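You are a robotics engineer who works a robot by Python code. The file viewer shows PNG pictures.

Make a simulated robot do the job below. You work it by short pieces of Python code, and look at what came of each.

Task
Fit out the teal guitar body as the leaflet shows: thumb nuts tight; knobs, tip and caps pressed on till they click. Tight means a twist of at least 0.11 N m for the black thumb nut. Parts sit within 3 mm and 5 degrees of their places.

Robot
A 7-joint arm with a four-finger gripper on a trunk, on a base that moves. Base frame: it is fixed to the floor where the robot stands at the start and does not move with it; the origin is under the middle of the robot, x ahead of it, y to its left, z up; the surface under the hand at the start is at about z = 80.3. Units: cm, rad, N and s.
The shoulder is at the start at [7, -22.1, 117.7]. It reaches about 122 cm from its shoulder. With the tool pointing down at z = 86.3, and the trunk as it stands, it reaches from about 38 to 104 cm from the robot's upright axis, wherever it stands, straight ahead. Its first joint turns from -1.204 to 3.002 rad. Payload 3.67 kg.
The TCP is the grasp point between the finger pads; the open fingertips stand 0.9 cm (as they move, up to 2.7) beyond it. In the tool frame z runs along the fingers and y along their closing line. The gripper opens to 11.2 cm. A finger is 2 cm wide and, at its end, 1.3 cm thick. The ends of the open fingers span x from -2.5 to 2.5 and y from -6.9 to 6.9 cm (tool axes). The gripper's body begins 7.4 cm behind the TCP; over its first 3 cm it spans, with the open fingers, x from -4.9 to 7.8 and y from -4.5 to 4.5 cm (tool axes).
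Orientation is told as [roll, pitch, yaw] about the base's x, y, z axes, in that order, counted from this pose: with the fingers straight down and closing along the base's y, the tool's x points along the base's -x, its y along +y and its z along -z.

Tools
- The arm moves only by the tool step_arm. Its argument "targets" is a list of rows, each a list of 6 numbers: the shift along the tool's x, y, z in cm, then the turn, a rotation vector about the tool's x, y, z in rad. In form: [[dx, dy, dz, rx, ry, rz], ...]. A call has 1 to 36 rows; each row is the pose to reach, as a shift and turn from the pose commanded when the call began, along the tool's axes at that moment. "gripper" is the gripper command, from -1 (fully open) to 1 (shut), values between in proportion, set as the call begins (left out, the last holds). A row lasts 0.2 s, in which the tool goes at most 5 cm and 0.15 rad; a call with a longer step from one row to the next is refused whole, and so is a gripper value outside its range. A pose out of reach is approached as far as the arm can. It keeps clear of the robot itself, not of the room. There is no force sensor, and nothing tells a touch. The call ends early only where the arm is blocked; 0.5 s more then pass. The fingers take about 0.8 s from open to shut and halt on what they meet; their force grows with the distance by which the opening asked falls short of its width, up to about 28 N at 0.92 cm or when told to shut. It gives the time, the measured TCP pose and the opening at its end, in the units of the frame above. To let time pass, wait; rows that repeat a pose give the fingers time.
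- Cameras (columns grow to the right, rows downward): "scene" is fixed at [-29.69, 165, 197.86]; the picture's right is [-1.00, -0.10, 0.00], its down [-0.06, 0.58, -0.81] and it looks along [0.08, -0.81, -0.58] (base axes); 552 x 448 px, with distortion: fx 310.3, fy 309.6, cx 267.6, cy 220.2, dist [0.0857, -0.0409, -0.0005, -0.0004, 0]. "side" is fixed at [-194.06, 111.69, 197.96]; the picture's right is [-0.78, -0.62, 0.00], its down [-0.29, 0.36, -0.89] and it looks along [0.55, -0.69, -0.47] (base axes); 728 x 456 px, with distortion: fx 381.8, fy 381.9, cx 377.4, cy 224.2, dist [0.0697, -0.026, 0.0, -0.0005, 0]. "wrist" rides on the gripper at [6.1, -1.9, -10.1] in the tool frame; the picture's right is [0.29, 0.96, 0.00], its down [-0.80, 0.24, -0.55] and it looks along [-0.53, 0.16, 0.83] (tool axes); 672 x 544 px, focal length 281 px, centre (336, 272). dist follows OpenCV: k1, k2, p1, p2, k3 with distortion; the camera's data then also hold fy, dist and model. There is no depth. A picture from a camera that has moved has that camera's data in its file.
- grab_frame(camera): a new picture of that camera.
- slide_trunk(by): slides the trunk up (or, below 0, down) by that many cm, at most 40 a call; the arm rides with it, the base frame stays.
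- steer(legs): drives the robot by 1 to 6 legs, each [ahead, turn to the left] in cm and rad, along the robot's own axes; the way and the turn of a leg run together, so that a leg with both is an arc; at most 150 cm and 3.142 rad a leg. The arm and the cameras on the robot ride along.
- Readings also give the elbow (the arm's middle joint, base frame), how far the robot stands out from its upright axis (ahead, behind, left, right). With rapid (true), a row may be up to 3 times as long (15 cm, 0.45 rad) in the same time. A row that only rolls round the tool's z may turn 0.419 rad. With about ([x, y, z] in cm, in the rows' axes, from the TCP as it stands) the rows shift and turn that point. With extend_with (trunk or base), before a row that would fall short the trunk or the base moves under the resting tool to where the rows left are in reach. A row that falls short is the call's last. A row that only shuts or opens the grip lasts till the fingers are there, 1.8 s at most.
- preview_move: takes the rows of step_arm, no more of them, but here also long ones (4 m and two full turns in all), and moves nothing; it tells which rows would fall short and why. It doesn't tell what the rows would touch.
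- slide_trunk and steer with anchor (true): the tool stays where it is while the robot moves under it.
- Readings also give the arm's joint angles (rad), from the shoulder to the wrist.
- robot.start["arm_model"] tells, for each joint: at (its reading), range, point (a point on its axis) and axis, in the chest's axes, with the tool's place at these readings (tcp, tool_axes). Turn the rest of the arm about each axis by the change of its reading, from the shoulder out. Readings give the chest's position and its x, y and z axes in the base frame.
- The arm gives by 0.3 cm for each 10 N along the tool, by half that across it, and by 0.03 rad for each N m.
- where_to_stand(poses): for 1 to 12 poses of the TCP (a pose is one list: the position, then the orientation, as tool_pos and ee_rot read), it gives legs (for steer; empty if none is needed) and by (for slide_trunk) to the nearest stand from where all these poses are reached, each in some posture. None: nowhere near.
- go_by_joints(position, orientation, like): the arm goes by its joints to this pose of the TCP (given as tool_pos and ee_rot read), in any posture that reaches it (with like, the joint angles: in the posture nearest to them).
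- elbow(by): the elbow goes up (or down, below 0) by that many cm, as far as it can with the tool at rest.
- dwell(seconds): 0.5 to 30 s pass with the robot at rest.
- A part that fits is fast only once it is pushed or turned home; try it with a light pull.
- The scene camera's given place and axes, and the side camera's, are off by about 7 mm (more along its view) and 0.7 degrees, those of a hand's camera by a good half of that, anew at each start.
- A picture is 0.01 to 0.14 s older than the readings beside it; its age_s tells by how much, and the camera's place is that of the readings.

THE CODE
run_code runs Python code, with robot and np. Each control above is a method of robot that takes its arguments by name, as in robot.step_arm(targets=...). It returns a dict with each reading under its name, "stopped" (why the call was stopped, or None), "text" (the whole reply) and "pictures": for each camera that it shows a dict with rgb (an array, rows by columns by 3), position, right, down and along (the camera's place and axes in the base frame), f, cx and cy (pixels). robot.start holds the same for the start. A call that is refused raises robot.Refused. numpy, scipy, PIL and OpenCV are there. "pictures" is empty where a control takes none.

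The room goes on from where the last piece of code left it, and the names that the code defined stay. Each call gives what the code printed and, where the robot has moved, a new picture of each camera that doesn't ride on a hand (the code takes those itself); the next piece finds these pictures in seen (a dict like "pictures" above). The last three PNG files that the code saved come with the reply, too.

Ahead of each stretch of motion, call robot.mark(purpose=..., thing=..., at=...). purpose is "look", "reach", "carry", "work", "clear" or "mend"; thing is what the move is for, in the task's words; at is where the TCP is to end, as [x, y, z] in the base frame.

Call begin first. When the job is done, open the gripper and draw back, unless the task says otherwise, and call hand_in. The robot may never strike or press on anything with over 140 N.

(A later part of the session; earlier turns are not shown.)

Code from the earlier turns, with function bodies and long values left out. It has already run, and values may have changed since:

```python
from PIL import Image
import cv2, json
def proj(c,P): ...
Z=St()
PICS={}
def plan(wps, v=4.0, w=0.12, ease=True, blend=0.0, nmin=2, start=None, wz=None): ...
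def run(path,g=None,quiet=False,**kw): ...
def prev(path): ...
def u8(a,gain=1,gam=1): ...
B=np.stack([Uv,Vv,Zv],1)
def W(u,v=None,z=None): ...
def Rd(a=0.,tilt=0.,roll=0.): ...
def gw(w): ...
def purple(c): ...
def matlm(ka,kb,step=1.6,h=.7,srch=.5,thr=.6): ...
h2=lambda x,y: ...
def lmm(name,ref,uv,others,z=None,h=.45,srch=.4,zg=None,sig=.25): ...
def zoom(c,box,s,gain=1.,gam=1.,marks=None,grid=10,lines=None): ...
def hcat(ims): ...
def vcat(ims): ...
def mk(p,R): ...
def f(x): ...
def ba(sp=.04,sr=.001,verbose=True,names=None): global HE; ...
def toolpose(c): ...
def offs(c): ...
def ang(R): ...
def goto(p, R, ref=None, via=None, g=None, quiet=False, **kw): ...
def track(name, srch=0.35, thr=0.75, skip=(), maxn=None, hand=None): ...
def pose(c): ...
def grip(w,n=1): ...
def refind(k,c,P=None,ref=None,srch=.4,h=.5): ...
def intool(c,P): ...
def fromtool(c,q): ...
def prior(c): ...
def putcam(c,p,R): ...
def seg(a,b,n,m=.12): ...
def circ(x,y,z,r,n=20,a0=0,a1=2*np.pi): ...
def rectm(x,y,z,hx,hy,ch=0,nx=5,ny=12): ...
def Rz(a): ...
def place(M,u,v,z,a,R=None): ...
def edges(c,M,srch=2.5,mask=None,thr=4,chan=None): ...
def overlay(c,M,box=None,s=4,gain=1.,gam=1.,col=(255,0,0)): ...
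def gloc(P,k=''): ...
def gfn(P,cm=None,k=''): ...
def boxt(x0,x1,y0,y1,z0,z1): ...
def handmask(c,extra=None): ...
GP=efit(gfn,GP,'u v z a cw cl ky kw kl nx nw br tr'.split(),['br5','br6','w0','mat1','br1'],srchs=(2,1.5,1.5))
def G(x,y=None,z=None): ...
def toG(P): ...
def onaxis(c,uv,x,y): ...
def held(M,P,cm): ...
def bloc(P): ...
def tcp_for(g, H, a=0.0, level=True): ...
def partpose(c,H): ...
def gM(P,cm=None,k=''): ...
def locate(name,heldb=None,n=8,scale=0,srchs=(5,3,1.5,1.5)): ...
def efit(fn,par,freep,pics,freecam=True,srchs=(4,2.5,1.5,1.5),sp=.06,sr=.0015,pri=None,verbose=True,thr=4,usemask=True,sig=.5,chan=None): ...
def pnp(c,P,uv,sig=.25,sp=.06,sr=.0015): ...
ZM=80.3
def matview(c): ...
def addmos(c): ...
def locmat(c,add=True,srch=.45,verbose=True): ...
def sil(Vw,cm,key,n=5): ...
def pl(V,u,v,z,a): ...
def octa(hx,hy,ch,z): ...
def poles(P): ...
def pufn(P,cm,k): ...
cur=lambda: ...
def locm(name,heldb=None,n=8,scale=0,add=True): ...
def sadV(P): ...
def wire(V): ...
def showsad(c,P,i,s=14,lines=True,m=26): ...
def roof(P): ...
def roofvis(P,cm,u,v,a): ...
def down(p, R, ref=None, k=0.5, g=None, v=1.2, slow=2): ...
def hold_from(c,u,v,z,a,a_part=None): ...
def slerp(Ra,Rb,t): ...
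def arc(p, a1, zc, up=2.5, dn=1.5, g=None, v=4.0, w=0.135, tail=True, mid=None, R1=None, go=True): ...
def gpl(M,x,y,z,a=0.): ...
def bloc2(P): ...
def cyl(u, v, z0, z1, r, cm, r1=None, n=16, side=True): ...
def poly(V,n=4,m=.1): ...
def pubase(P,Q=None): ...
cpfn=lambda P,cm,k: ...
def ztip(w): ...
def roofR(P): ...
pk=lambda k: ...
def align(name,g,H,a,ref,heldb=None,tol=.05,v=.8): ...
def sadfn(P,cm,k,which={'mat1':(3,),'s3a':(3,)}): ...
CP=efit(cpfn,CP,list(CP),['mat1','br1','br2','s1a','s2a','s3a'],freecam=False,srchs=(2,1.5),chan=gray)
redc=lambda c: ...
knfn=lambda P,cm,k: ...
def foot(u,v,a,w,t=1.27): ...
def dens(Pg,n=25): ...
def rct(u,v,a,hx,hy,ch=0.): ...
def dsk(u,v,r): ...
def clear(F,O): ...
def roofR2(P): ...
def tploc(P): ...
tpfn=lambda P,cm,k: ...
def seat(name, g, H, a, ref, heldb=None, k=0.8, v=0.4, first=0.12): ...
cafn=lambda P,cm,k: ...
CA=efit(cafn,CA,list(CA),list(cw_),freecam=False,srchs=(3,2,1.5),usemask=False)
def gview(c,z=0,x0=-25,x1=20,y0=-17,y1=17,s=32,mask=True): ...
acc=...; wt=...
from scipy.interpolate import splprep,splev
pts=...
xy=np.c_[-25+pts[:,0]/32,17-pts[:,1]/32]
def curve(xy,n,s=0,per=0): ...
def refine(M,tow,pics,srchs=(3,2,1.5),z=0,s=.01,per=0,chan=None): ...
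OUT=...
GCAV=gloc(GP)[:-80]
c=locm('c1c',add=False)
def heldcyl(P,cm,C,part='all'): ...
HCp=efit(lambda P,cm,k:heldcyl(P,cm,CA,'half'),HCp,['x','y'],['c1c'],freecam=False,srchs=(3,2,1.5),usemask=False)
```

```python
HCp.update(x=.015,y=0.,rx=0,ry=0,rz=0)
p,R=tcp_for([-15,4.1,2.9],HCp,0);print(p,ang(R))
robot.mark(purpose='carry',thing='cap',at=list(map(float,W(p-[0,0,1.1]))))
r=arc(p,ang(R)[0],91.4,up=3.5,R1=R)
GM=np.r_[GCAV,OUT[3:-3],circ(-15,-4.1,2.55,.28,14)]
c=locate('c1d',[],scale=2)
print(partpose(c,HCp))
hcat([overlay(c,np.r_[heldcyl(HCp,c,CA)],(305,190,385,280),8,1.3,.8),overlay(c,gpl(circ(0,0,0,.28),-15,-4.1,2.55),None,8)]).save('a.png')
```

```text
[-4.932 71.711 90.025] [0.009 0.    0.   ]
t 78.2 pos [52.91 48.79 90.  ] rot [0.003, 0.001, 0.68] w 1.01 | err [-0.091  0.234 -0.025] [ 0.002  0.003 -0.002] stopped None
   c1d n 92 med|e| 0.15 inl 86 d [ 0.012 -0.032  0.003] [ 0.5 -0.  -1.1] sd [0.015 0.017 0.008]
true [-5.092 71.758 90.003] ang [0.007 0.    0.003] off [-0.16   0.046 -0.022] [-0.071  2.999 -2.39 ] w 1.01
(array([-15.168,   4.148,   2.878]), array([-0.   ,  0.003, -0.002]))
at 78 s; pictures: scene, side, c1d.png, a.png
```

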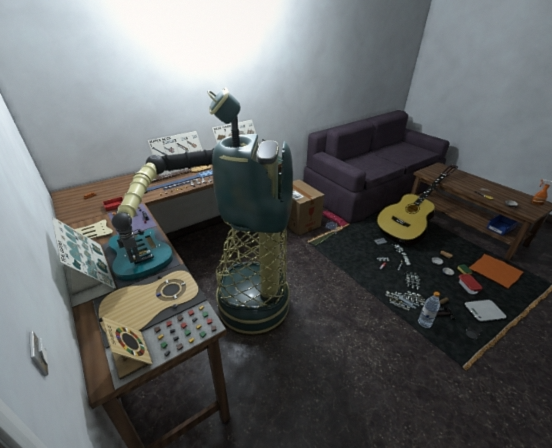

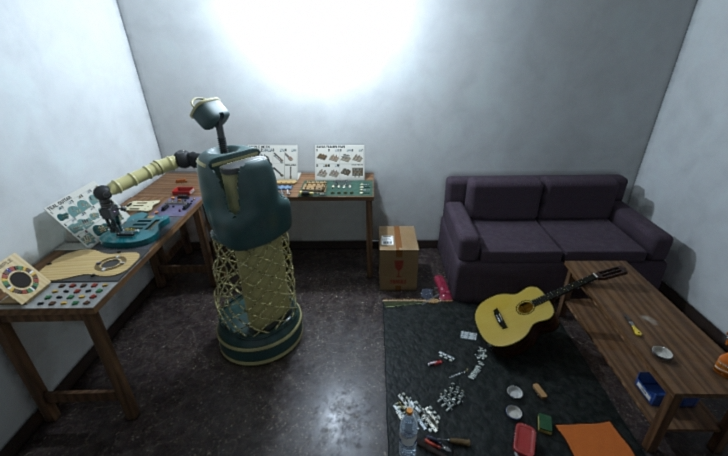

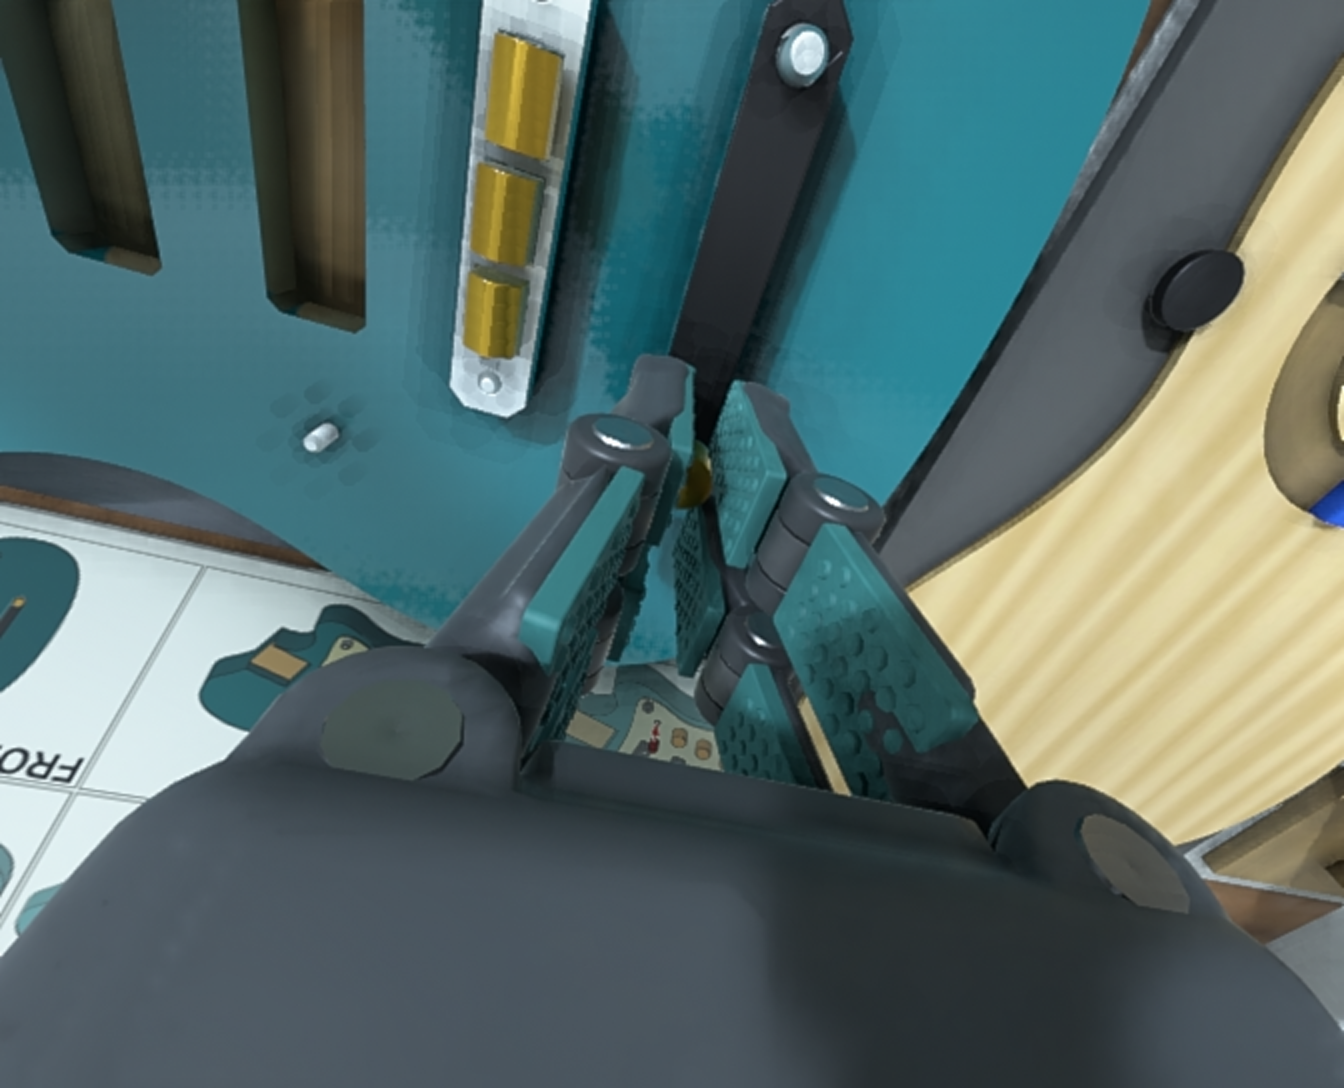

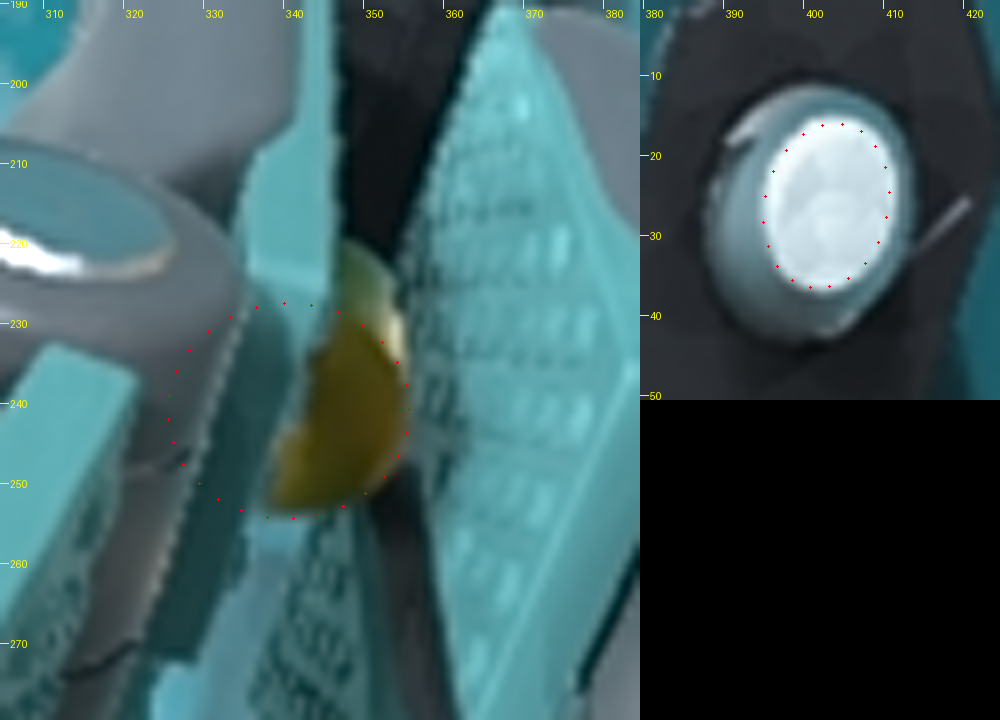

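```python
c=seat('c1e',np.array([-15,4.1,2.65]),HCp,0,c,first=.1,k=.8)
q=partpose(c,HCp)[0]
if np.linalg.norm(q[:2]-[-15,4.1])<.08:
    robot.mark(purpose='work',thing='cap',at=list(map(float,W(tcp_for([-15,4.1,1.8],HCp,0)[0]))))
    c=seat('c1f',np.array([-15,4.1,1.75]),HCp,0,c,v=.3)
hcat([overlay(c,np.r_[heldcyl(HCp,c,CA)],(305,190,385,280),8,1.3,.8)]).save('a.png')
```

```text
c1e n 95 med|e| 0.16 inl 86 d [-0.02  -0.065  0.014] [-0.  -0.2 -1.8] sd [0.015 0.016 0.007]
true [-4.924 71.869 89.826] ang [ 0.006 -0.002 -0.009] off [-0.12   0.195  0.03 ] [ 2.446 -6.202 -5.224] w 1.01
  part [-14.964   4.265   2.702] [ 0.002 -0.009 -0.003] miss [0.036 0.165 0.052]
at 79 s; pictures: scene, side, a.png
```

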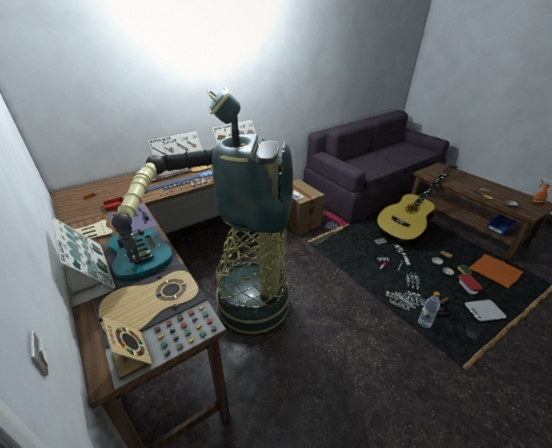

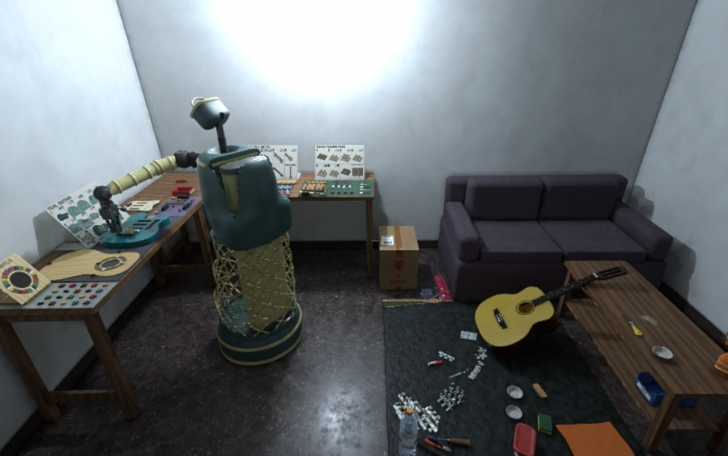

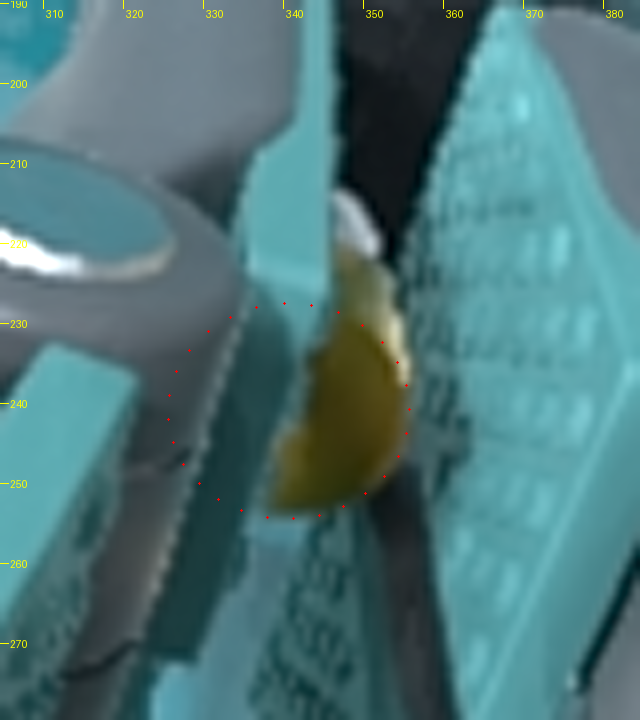

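```python
def nudge(name,g,H,ref,heldb=None,k=.8,v=.2,first=.05,loc=None,quiet=False):
    # shift by the miss (no turn), then go slowly to the wanted height
    q,rv=partpose(ref,H);d=(np.array(g)-q)@(B@Rz(GP['a'])).T
    p1=Z.p+np.r_[k*d[:2],-first if d[2]<0 else 0];pt=np.r_[p1[:2],Z.p[2]+d[2]]
    p0=Z.p+np.r_[k*d[:2]/2,0]
    run([(p0,Z.R),(p1,Z.R)]+plan([(pt,Z.R)],v=v,start=(p1,Z.R),ease=False),quiet=True)
    c=(loc or locate)(name,heldb);q,rv=partpose(c,H);print('  part',q,rv,'miss',q-g);return c
robot.mark(purpose='work',thing='cap',at=list(map(float,W(tcp_for([-15,4.1,1.8],HCp,0)[0]))))
c=nudge('c1f',np.array([-15,4.1,2.3]),HCp,c,k=.85)
hcat([overlay(c,np.r_[heldcyl(HCp,c,CA)],(305,190,385,280),8,1.3,.8)]).save('a.png')
```

```text
c1f n 92 med|e| 0.17 inl 84 d [-0.065  0.025 -0.008] [ 1.1  0.1 -1.6] sd [0.014 0.016 0.007]
true [-4.897 71.688 89.327] ang [ 0.007 -0.004 -0.005] off [-0.064  0.155 -0.067] [ 4.347 -2.412 -4.028] w 1.01
  part [-14.95    4.089   2.203] [ 0.004 -0.005 -0.002] miss [ 0.05  -0.011 -0.097]
at 80 s; pictures: scene, side, a.png
```

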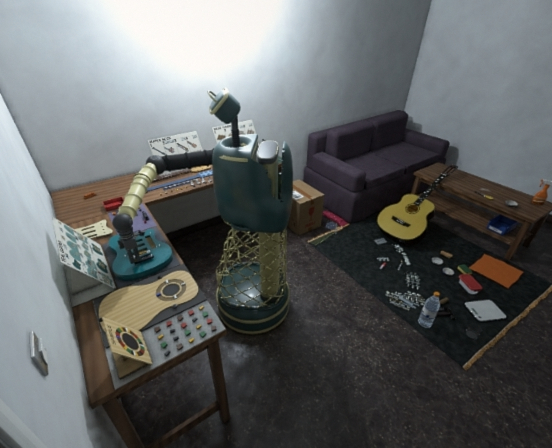

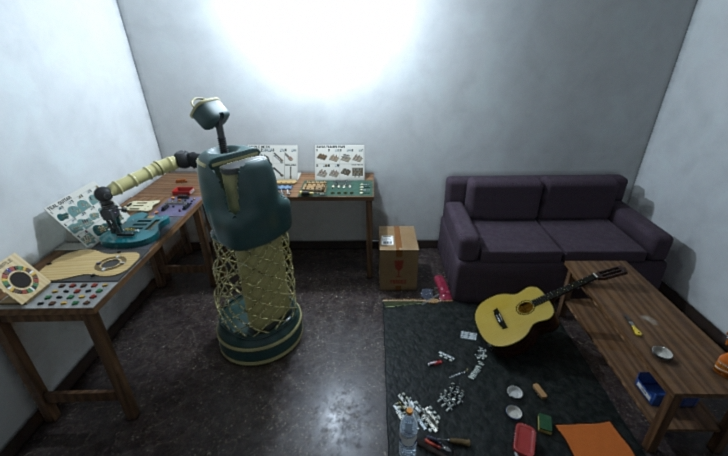

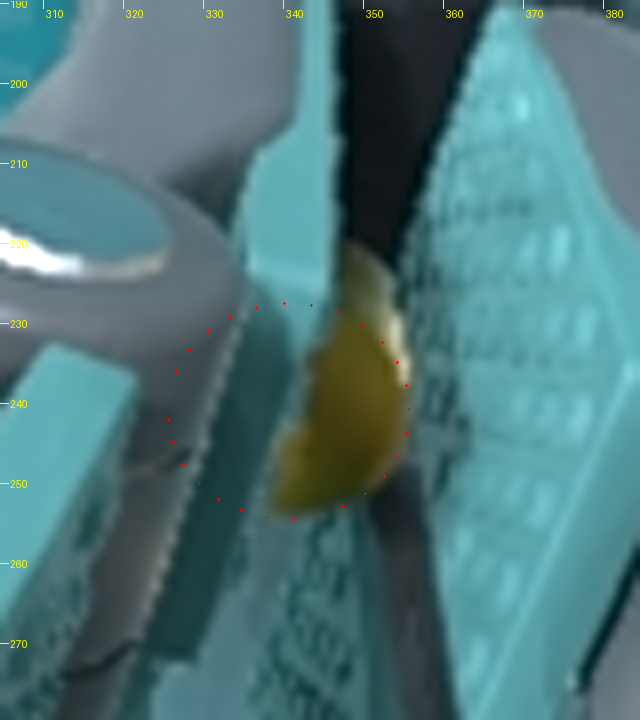

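```python
def dz(name,d,H,v=.2,heldb=None,loc=None,g=None):
    run(plan([(Z.p+[0,0,d],Z.R)],v=v,ease=False),quiet=True,g=g)
    c=(loc or locate)(name,heldb);print('  part',partpose(c,H)[0],'cmd z',round(Z.p[2]-GP['z']+H['h'],3));return c
c=dz('c1g',-.55,HCp)
c=dz('c1h',-.55,HCp)
hcat([overlay(PICS[k],np.r_[heldcyl(HCp,PICS[k],CA)],(305,190,385,280),8,1.3,.8) for k in('c1g','c1h')]).save('a.png')
```

```text
c1g n 90 med|e| 0.17 inl 82 d [-0.048 -0.021  0.046] [ 0.5 -0.5 -1.2] sd [0.014 0.015 0.007]
true [-4.891 71.699 89.072] ang [ 0.007 -0.005 -0.005] off [-0.059  0.166  0.227] [ 5.067 -2.306 -4.456] w 1.01
  part [-14.944   4.102   1.947] cmd z 1.72
   c1h n 86 med|e| 0.15 inl 78 d [ 0.021 -0.008  0.006] [ 0.5 -0.  -1.5] sd [0.014 0.015 0.007]
true [-4.924 71.701 88.96 ] ang [ 0.006 -0.008 -0.004] off [-0.091  0.167  0.666] [ 7.535 -0.527 -5.121] w 1.01
  part [-14.982   4.111   1.836] cmd z 1.17
at 82 s; pictures: scene, side, a.png
```

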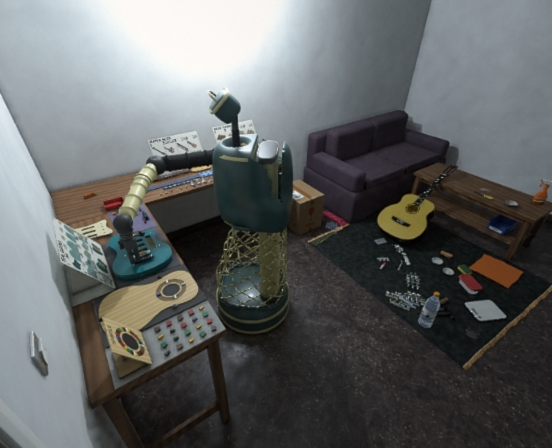

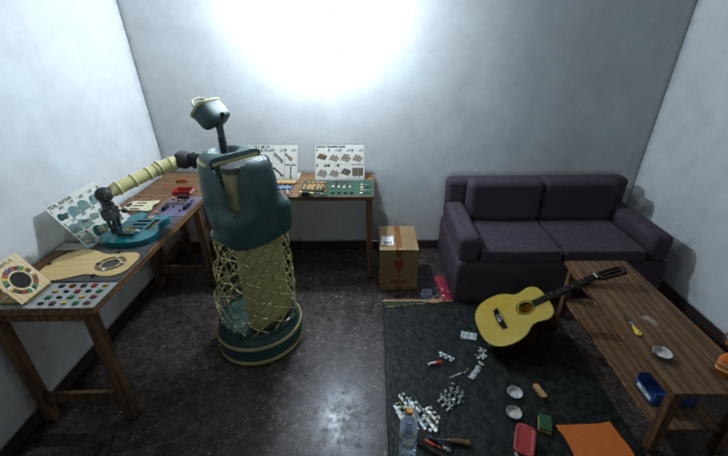

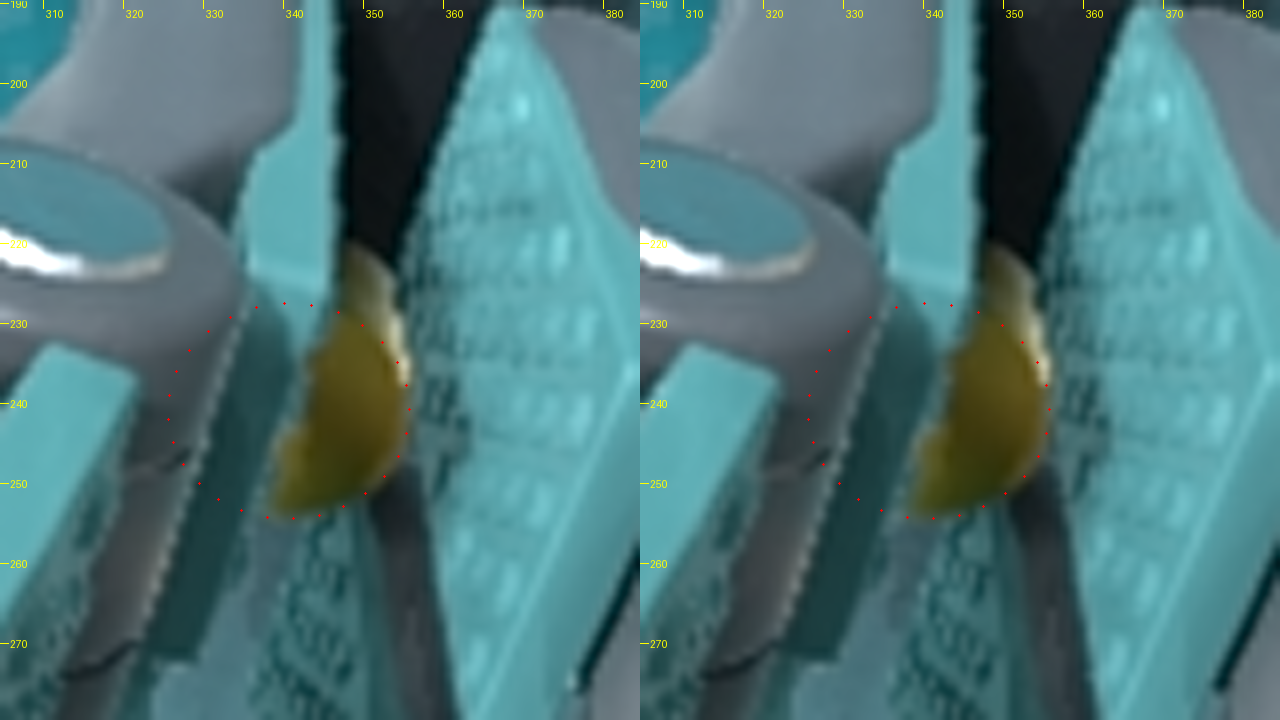

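```python
c=dz('c1i',.95,HCp,v=.35)
hcat([overlay(PICS[k],np.r_[heldcyl(HCp,PICS[k],CA)],(305,190,385,280),8,1.3,.8) for k in('c1i',)]).save('a.png')
```

```text
c1i n 86 med|e| 0.18 inl 80 d [0.021 0.001 0.017] [-0.2 -0.3 -1.8] sd [0.014 0.015 0.007]
true [-4.921 71.702 88.963] ang [ 0.006 -0.006 -0.004] off [-0.088  0.168 -0.282] [ 6.314 -0.939 -5.762] w 1.01
  part [-14.978   4.109   1.839] cmd z 2.12
at 82 s; pictures: scene, side, a.png
```

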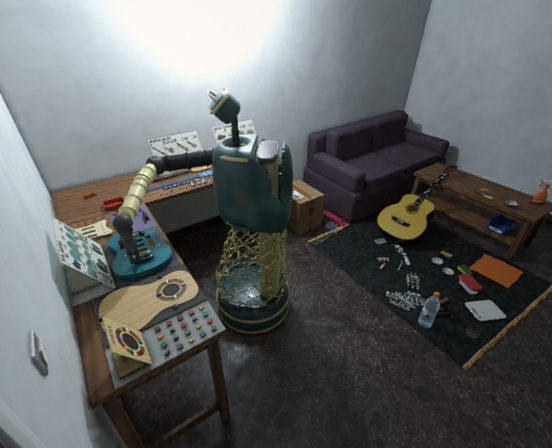

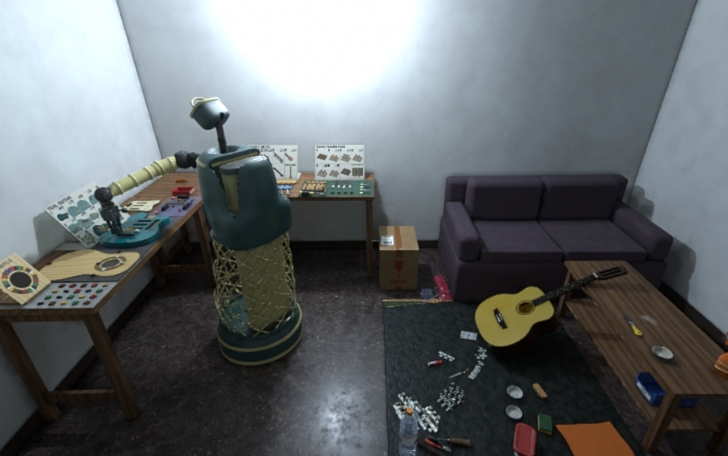

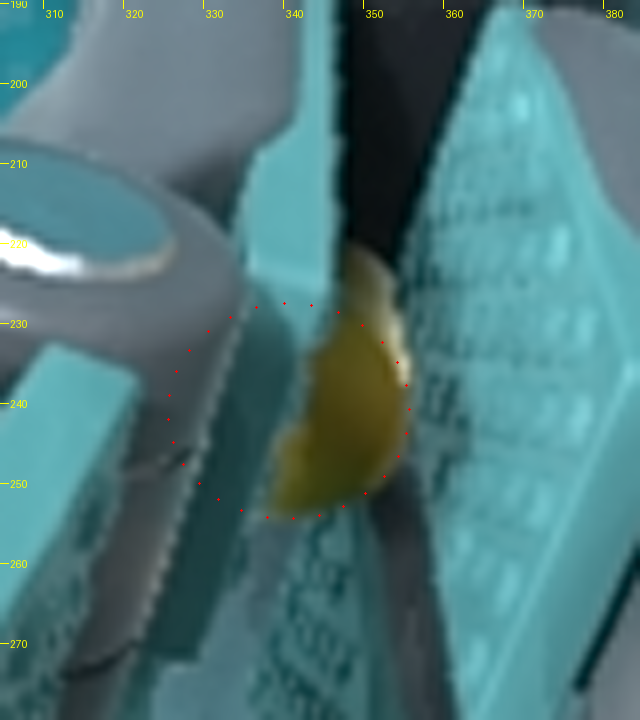

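```python
robot.mark(purpose='clear',thing='cap',at=list(map(float,Z.p+[0,0,2])))
r=grip(2.1)
c=locate('c1j',[]);zoom(c,(280,150,420,300),5,1.3,.8).save('a.png')
for a in(0,-.1,-.25): print(a,clear(foot(CA['u2'],CA['v2'],a,2.1),dsk(54.3,55.47,.73)))
path=arc([CA['u2'],CA['v2'],85.3],-.1,90.8,up=1.3,dn=3.,go=False);prev(path)
robot.mark(purpose='reach',thing='cap',at=list(map(float,W(CA['u2'],CA['v2'],83.2))))
r=arc([CA['u2'],CA['v2'],85.3],-.1,90.8,up=1.3,dn=3.)
c=locm('c2a',scale=2)
print(r['text'])
```

```text
t 83.1 pos [52.96 48.41 89.18] rot [-0.004, -0.005, 0.68] w 2.07 | err [ 0.036  0.042 -0.065] [ 0.002 -0.004 -0.004] stopped None
   c1j n 91 med|e| 0.19 inl 84 d [-0.013 -0.031  0.007] [ 0.7  0.4 -1.5] sd [0.014 0.015 0.007]
true [-4.863 71.6   89.155] ang [ 0.005 -0.006 -0.003] off [-0.03   0.067 -0.09 ] [ 6.319  0.104 -6.505] w 2.07
0 0.5944160107214689
-0.1 0.5705559844634348
-0.25 0.46855971911596866
every row is in reach
t 87.9 pos [ 79.54 -10.79  85.26] rot [0.004, 0.003, 0.568] w 2.07 | err [ 0.186 -0.009 -0.04 ] [ 0.002  0.005 -0.005] stopped None
   mat n 315 med 0.07 d [-0.084 -0.115 -0.014] [ 1.4 -3.2  0.9] sd [0.006 0.003 0.006]
true [57.953 55.371 85.246] ang [-0.103 -0.001 -0.001] off [ 0.059  0.04  -0.054] [ 0.504 -0.733 -3.46 ] w 2.07
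time_s: 87.9
tool_pos: [79.54, -10.79, 85.26]
ee_rot: [0.004, 0.003, 0.568]
width: 2.07
joint angles: [1.632, 0.593, 1.276, 1.623, 1.609, 1.307, -2.693]
elbow: [52.2, -48.33, 119.74]
joints allow a turn about the tool's z of: [5.76, -0.175]
trunk travel left (down, up): [-62.9, 21.1]
robot x, y, heading: [-0.15, 0.25, 0.005]
stands out: [85.6, 28.0, 30.0, 57.5]
chest position: [0.01, -0.04, 118.09]
chest axes: [[1.0, -0.0001, -0.0003], [0.0001, 1.0, 0.0005], [0.0003, -0.0005, 1.0]]
at 88 s; pictures: scene, side, a.png, c2a.png
```

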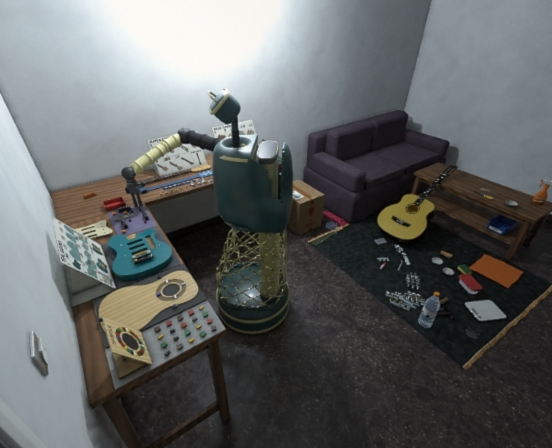

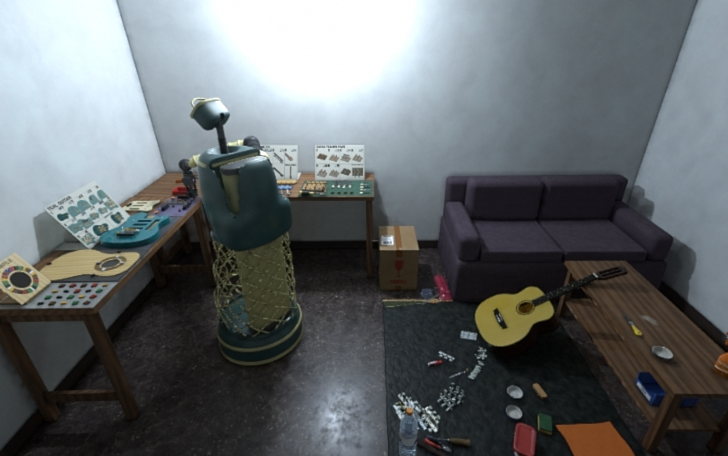

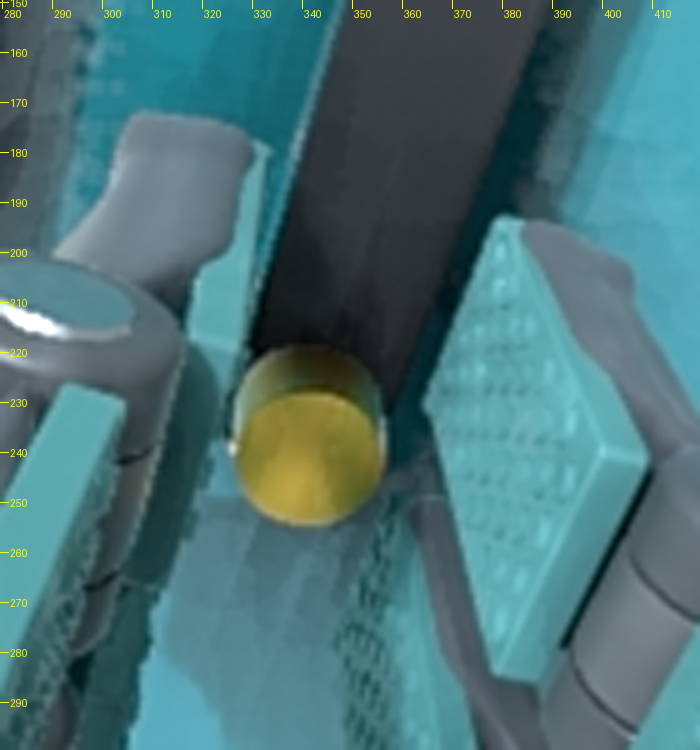

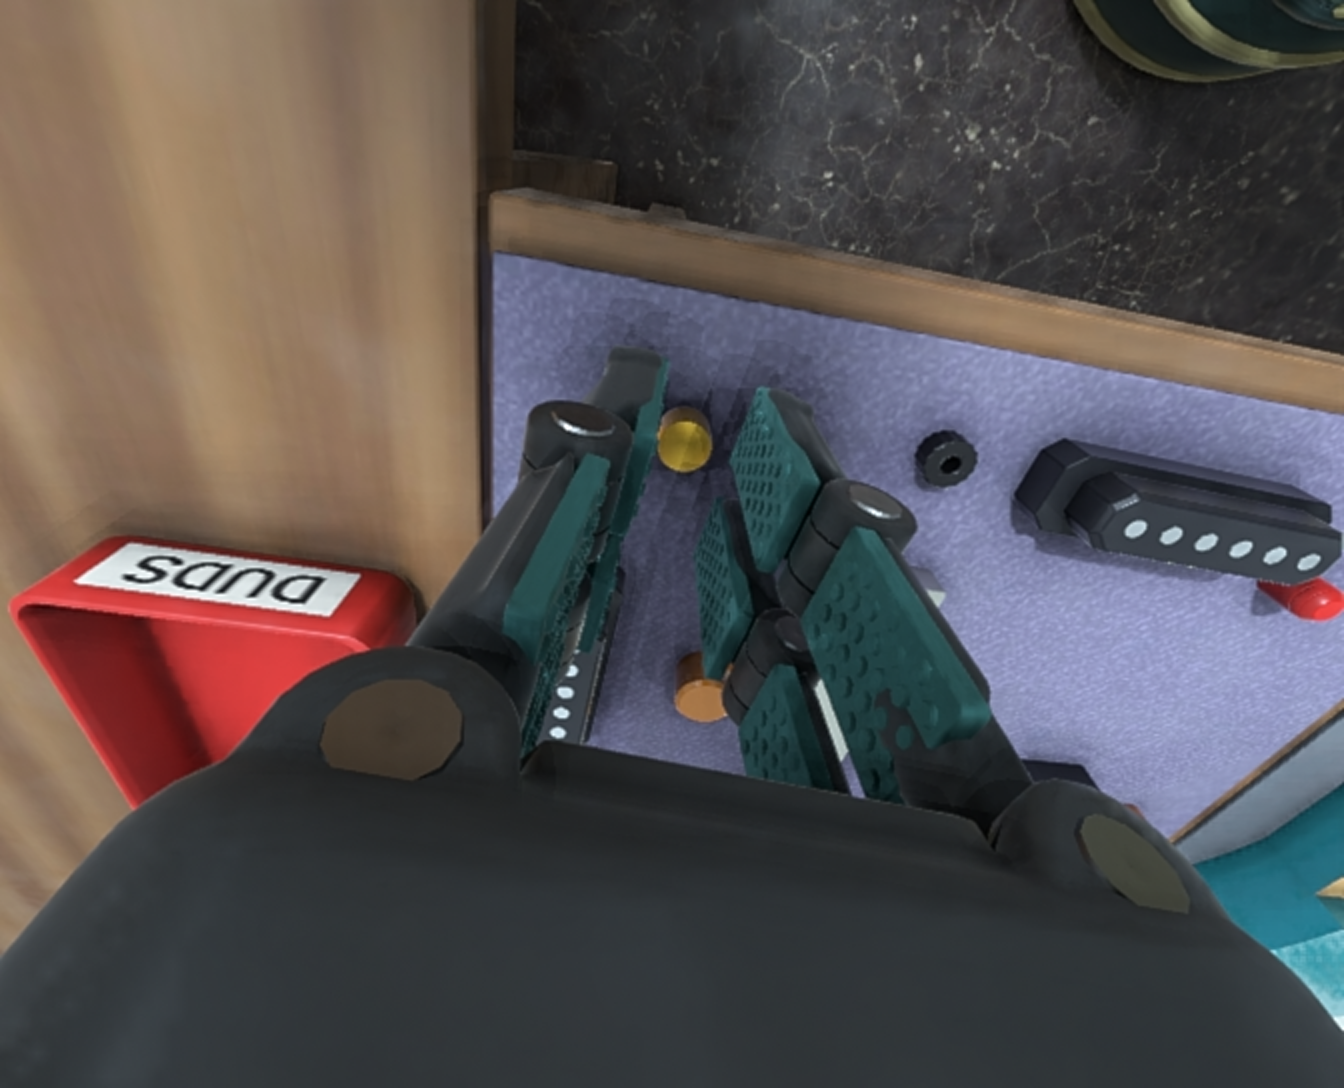

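```python
def pickround(name,C,u,v,a,ref,zt=83.22,wmin=0.,srch=(3,2,1.5)):
    Q=dict(u=u,v=v)
    Q=efit(lambda P,cm,k:cyl(P['u'],P['v'],ZM,ZM+C['h'],C['r'],cm,C['rt']),Q,['u','v'],[ref],freecam=False,srchs=srch,usemask=True,pri=dict(u=.1,v=.1))
    down([Q['u'],Q['v'],zt],Rd(a),PICS[ref],k=.6,v=1.0)
    c=locm(name+'b');print('in tool',intool(c,W(Q['u'],Q['v'],ZM)))
    grip(wmin);c=locm(name+'c',add=False)
    H=dict(x=.015,y=0.,h=ZM-toolpose(c)[0][2],rx=0,ry=0,rz=0)
    H2=efit(lambda P,cm,k:heldcyl(P,cm,C,'half'),H,['x','y'],[name+'c'],freecam=False,srchs=(2,1.5),usemask=False);print(H['h'])
    return c,H,H2
c,HCp,H2=pickround('c2',CA,CA['u2'],CA['v2'],-.1,'c2a')
overlay(c,heldcyl(HCp,c,CA),(305,190,385,280),8,1.3,.8).save('a.png')
if .9<Z.last['width']<1.1:
    p,R=tcp_for([-15,-4.1,2.85],HCp,0)
    robot.mark(purpose='carry',thing='cap',at=list(map(float,W(p-[0,0,1.]))))
    r=arc(p,ang(R)[0],91.4,up=3.5,R1=R)
    GM=np.r_[GCAV,OUT[3:-3]]
    c=locate('c2d',[]);print(partpose(c,HCp))
```

```text
u=57.876(0.010) v=55.327(0.010)
   c2a n 21 med|e| 0.18 inl 19
t 89.5 pos [ 79.47 -10.74  83.27] rot [0.002, 0.002, 0.572] w 2.07 | err [0.172 0.016 0.018] [ 0.     0.002 -0.003] stopped None
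   mat n 311 med 0.07 d [-0.156 -0.12  -0.025] [ 1.8 -2.9 -1.3] sd [0.006 0.003 0.006]
true [57.797 55.387 83.23 ] ang [-0.103 -0.001 -0.001] off [-0.043  0.083 -0.022] [ 1.025 -1.234 -5.139] w 2.07
in tool [ 0.053 -0.082  2.93 ]
t 90.1 pos [ 79.44 -10.78  83.02] rot [0.002, 0.001, 0.577] w 1.05 | err [ 0.142 -0.024 -0.232] [0.001 0.001 0.002] stopped None
   mat n 316 med 0.06 d [-0.148 -0.045  0.09 ] [ 1.3 -1.6 -0.2] sd [0.006 0.003 0.006]
true [57.884 55.379 83.181] ang [-0.098 -0.001 -0.   ] off [ 0.044  0.076 -0.072] [ 0.955 -0.594  0.157] w 1.05
x=0.008(0.010) y=-0.021(0.010)
   c2c n 20 med|e| 0.21 inl 15
-2.8805711583493974
t 94.7 pos [46.57 43.4  89.92] rot [-0.002, -0.005, 0.68] w 1.05 | err [-0.065  0.013 -0.042] [ 0.002 -0.005 -0.002] stopped None
   c2d n 131 med|e| 0.09 inl 129 d [-0.065  0.06   0.049] [-0.4  0.1 -0.2] sd [0.013 0.021 0.01 ]
true [-4.973 63.48  89.943] ang [ 0.008 -0.005 -0.001] off [-0.116 -0.032 -0.02 ] [ 5.185 -1.264 -1.38 ] w 1.05
(array([-15.112,  -4.116,   2.83 ]), array([ 0.005, -0.001, -0.001]))
at 95 s; pictures: scene, side, a.png
```

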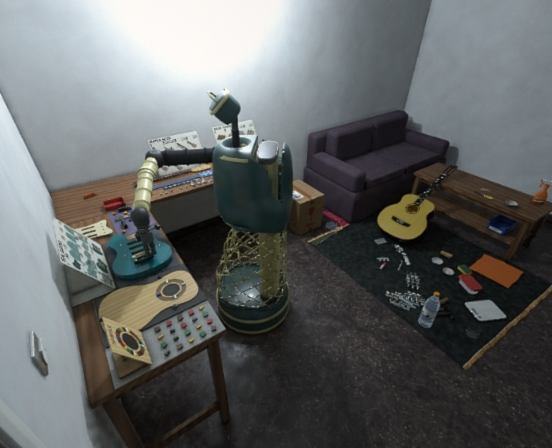

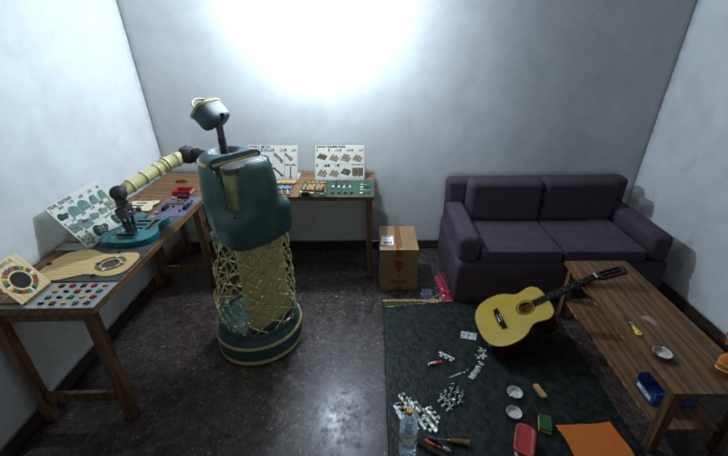

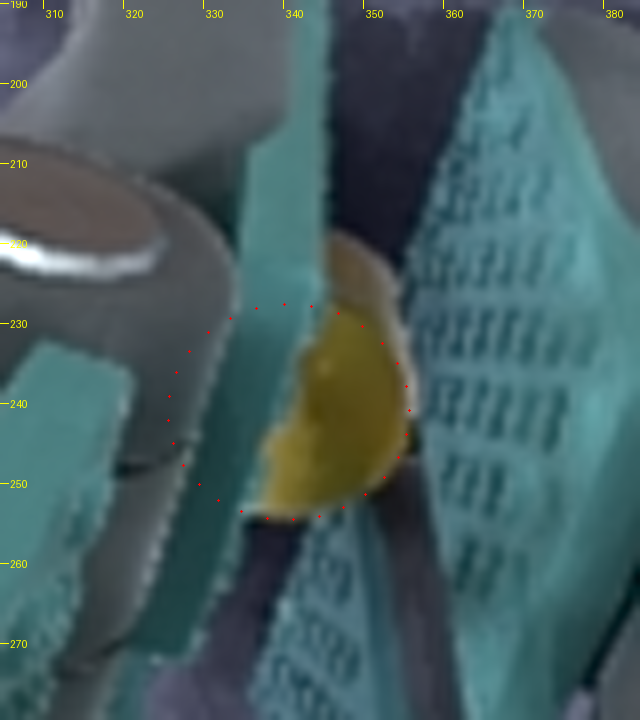

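```python
robot.mark(purpose='work',thing='cap',at=list(map(float,W(tcp_for([-15,-4.1,1.83],HCp,0)[0]))))
c=nudge('c2e',np.array([-15,-4.1,2.25]),HCp,c,k=.8)
q=partpose(c,HCp)[0]
if q[2]<2.38 and np.linalg.norm(q[:2]-[-15,-4.1])<.1:
    c=dz('c2f',1.83-q[2]-.75,HCp,v=.25)
    if partpose(c,HCp)[0][2]<1.9: c=dz('c2g',.75+.2,HCp,v=.35)
overlay(c,heldcyl(HCp,c,CA),(305,190,385,280),8,1.3,.8).save('a.png')
```

```text
c2e n 128 med|e| 0.12 inl 126 d [0.002 0.024 0.03 ] [-0.7 -0.8 -0.5] sd [0.012 0.02  0.009]
true [-4.85  63.555 89.354] ang [ 0.007 -0.004 -0.001] off [-0.082  0.03  -0.028] [ 4.216 -0.916 -1.66 ] w 1.05
  part [-14.99   -4.044   2.242] [ 0.004 -0.001 -0.002] miss [ 0.01   0.056 -0.008]
   c2f n 123 med|e| 0.11 inl 121 d [-0.083 -0.015 -0.005] [-0.8  0.4 -0.6] sd [0.012 0.02  0.009]
true [-4.849 63.525 89.013] ang [ 0.01  -0.003  0.   ] off [-0.081  0.     0.792] [2.88  0.328 0.715] w 1.05
  part [-14.992  -4.078   1.9  ] cmd z 1.108
at 97 s; pictures: scene, side, a.png
```

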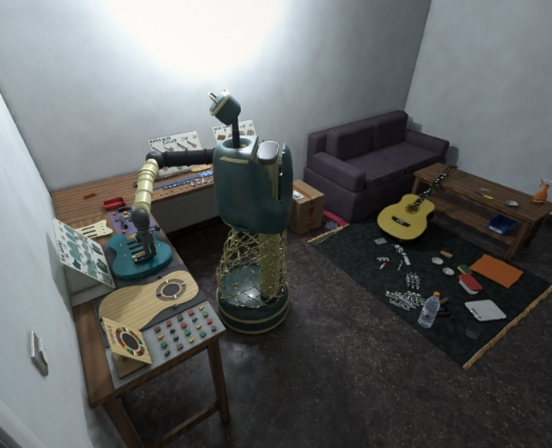

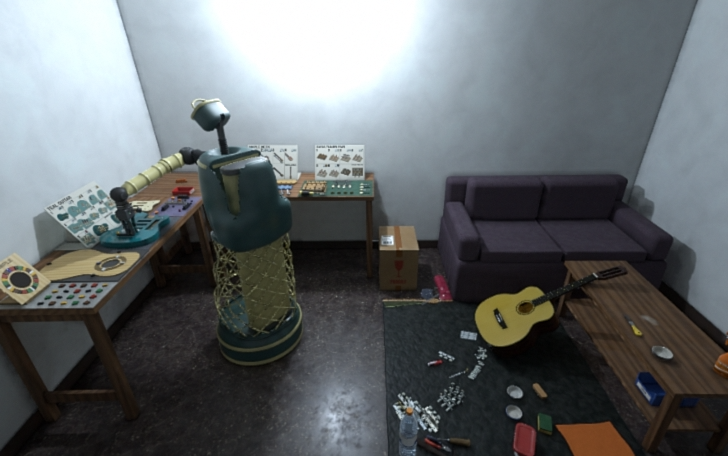

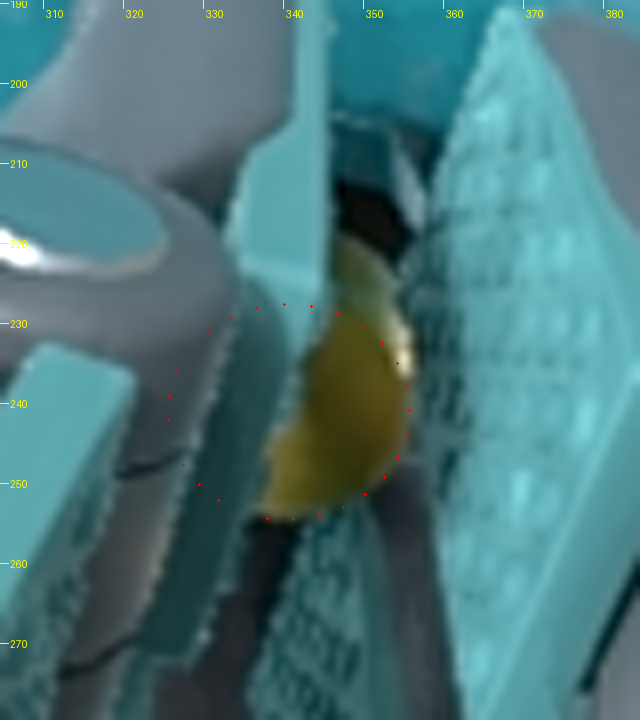

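```python
c=dz('c2g',-.3,HCp,v=.15)
q=partpose(c,HCp)[0]
c=dz('c2h',q[2]+.03+.2-(Z.p[2]-GP['z']+HCp['h']),HCp,v=.4)
hcat([overlay(PICS[k],np.r_[heldcyl(HCp,PICS[k],CA)],(315,200,375,270),8,1.3,.8) for k in('c1i','c2g','c2h')]).save('a.png')
```

```text
c2g n 123 med|e| 0.09 inl 121 d [-0.077 -0.011 -0.002] [-1.   0.7 -0.5] sd [0.012 0.02  0.009]
true [-4.849 63.524 89.007] ang [ 0.01  -0.003  0.001] off [-0.081 -0.001  1.086] [3.321 1.12  1.176] w 1.05
  part [-14.995  -4.078   1.894] cmd z 0.808
   c2h n 123 med|e| 0.11 inl 122 d [-0.076 -0.013 -0.007] [-0.7  0.8 -0.5] sd [0.012 0.02  0.009]
true [-4.854 63.534 89.006] ang [ 0.011 -0.002 -0.   ] off [-0.086  0.009 -0.231] [ 1.947 -0.437  1.686] w 1.05
  part [-14.994  -4.072   1.894] cmd z 2.124
at 99 s; pictures: scene, side, a.png
```

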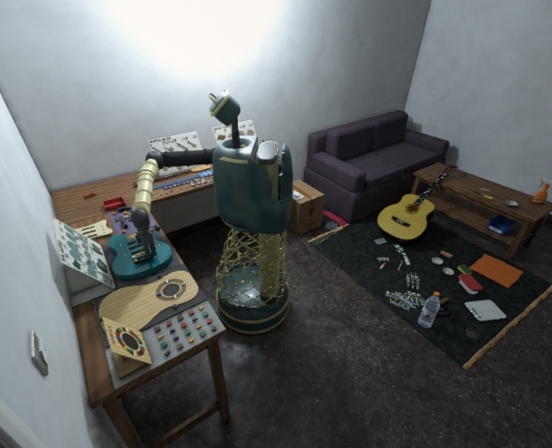

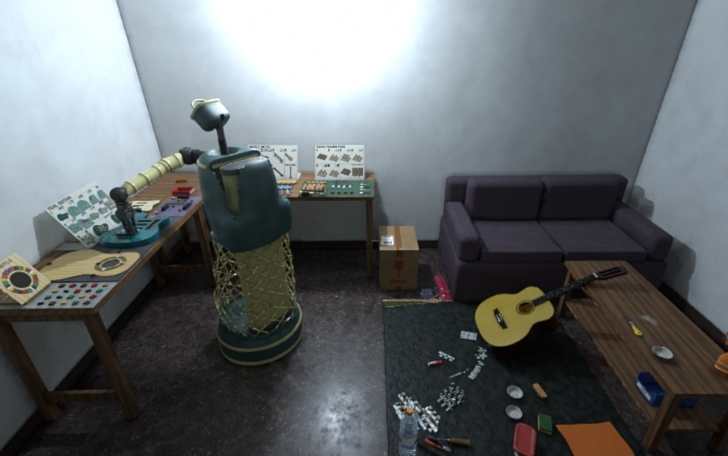

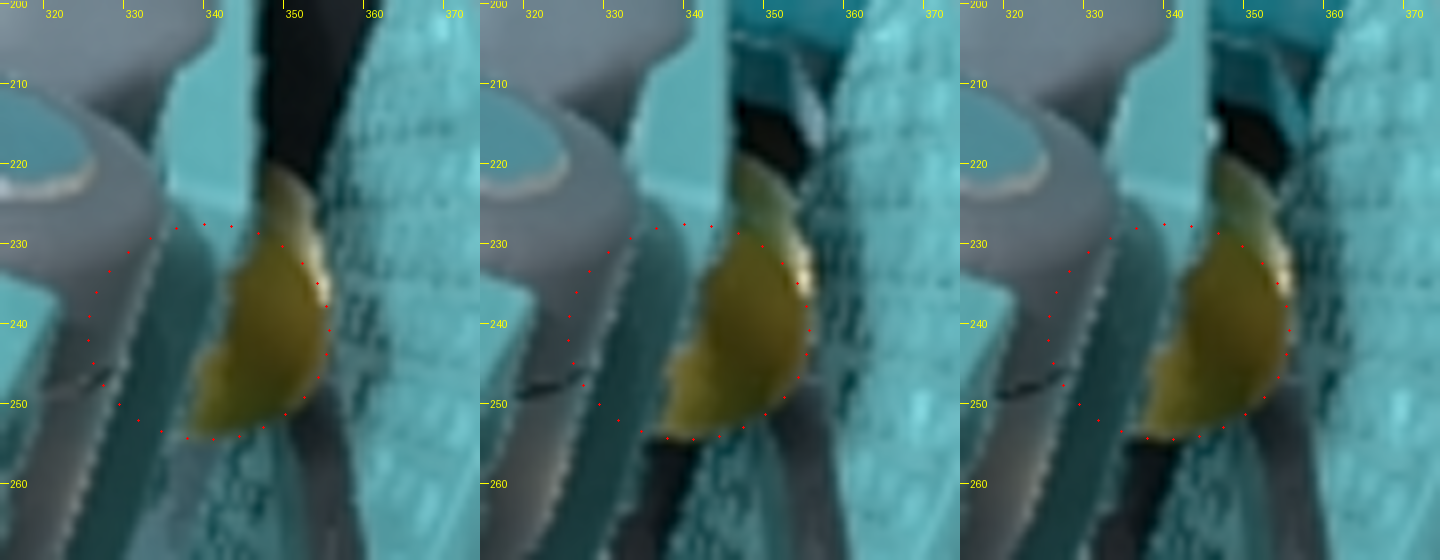

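```python
robot.mark(purpose='clear',thing='cap',at=list(map(float,Z.p+[0,0,2])))
r=grip(2.1)
c=locate('c2i',[]);zoom(c,(280,150,420,340),5,1.3,.8).save('a.png')
SH=dict(y0=-5.6,y1=-1.85,y2=1.9,y3=5.6,x=0.,ht=2.82,ht3=2.75,rt=.24,rt3=.17,hb=1.6,rb=.45,rb3=.35)
def shloc(S,z0=0):
    return np.concatenate([np.r_[circ(S['x'],S[f'y{i}'],S['ht3' if i==3 else 'ht']-z0,S['rt3' if i==3 else 'rt'],12),circ(S['x'],S[f'y{i}'],S['hb']-z0,S['rb3' if i==3 else 'rb'],12)] for i in range(4)])
shfn=lambda P,cm,k:place(shloc(P),CP['u'],CP['v'],ZM,CP['a'])
SH=efit(shfn,SH,list(SH),['br1','br2','s1a','s2a','s3a','s3b'],freecam=False,srchs=(3,2,1.5,1.5))
vcat([overlay(PICS['s3a'],shfn(SH,0,0),(120,100,340,260),7),overlay(PICS['s2a'],shfn(SH,0,0),(90,235,210,290),12)]).save('b.png')
```

```text
t 99.5 pos [46.71 43.41 89.17] rot [-0.001, -0.004, 0.683] w 2.12 | err [ 0.008  0.084 -0.067] [ 0.002 -0.004  0.001] stopped None
   c2i n 123 med|e| 0.08 inl 123 d [-0.019  0.025  0.017] [-1.4  0.5  0.5] sd [0.012 0.02  0.009]
true [-4.836 63.556 89.22 ] ang [ 0.011 -0.001  0.   ] off [-0.068  0.031 -0.017] [1.477 0.249 1.597] w 2.12
y0=-5.588(0.006) y1=-1.798(0.006) y2=1.988(0.005) y3=5.565(0.004) x=0.006(0.002) ht=2.842(0.005) ht3=2.831(0.008) rt=0.215(0.002) rt3=0.134(0.003) hb=1.461(0.007) rb=0.460(0.004) rb3=0.364(0.004)
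   br1 n 83 med|e| 0.27 inl 76
   br2 n 37 med|e| 0.36 inl 29
   s1a n 18 med|e| 0.2 inl 15
   s2a n 45 med|e| 0.22 inl 40
   s3a n 85 med|e| 0.17 inl 80
   s3b n 89 med|e| 0.24 inl 76
at 99 s; pictures: scene, side, a.png, b.png
```

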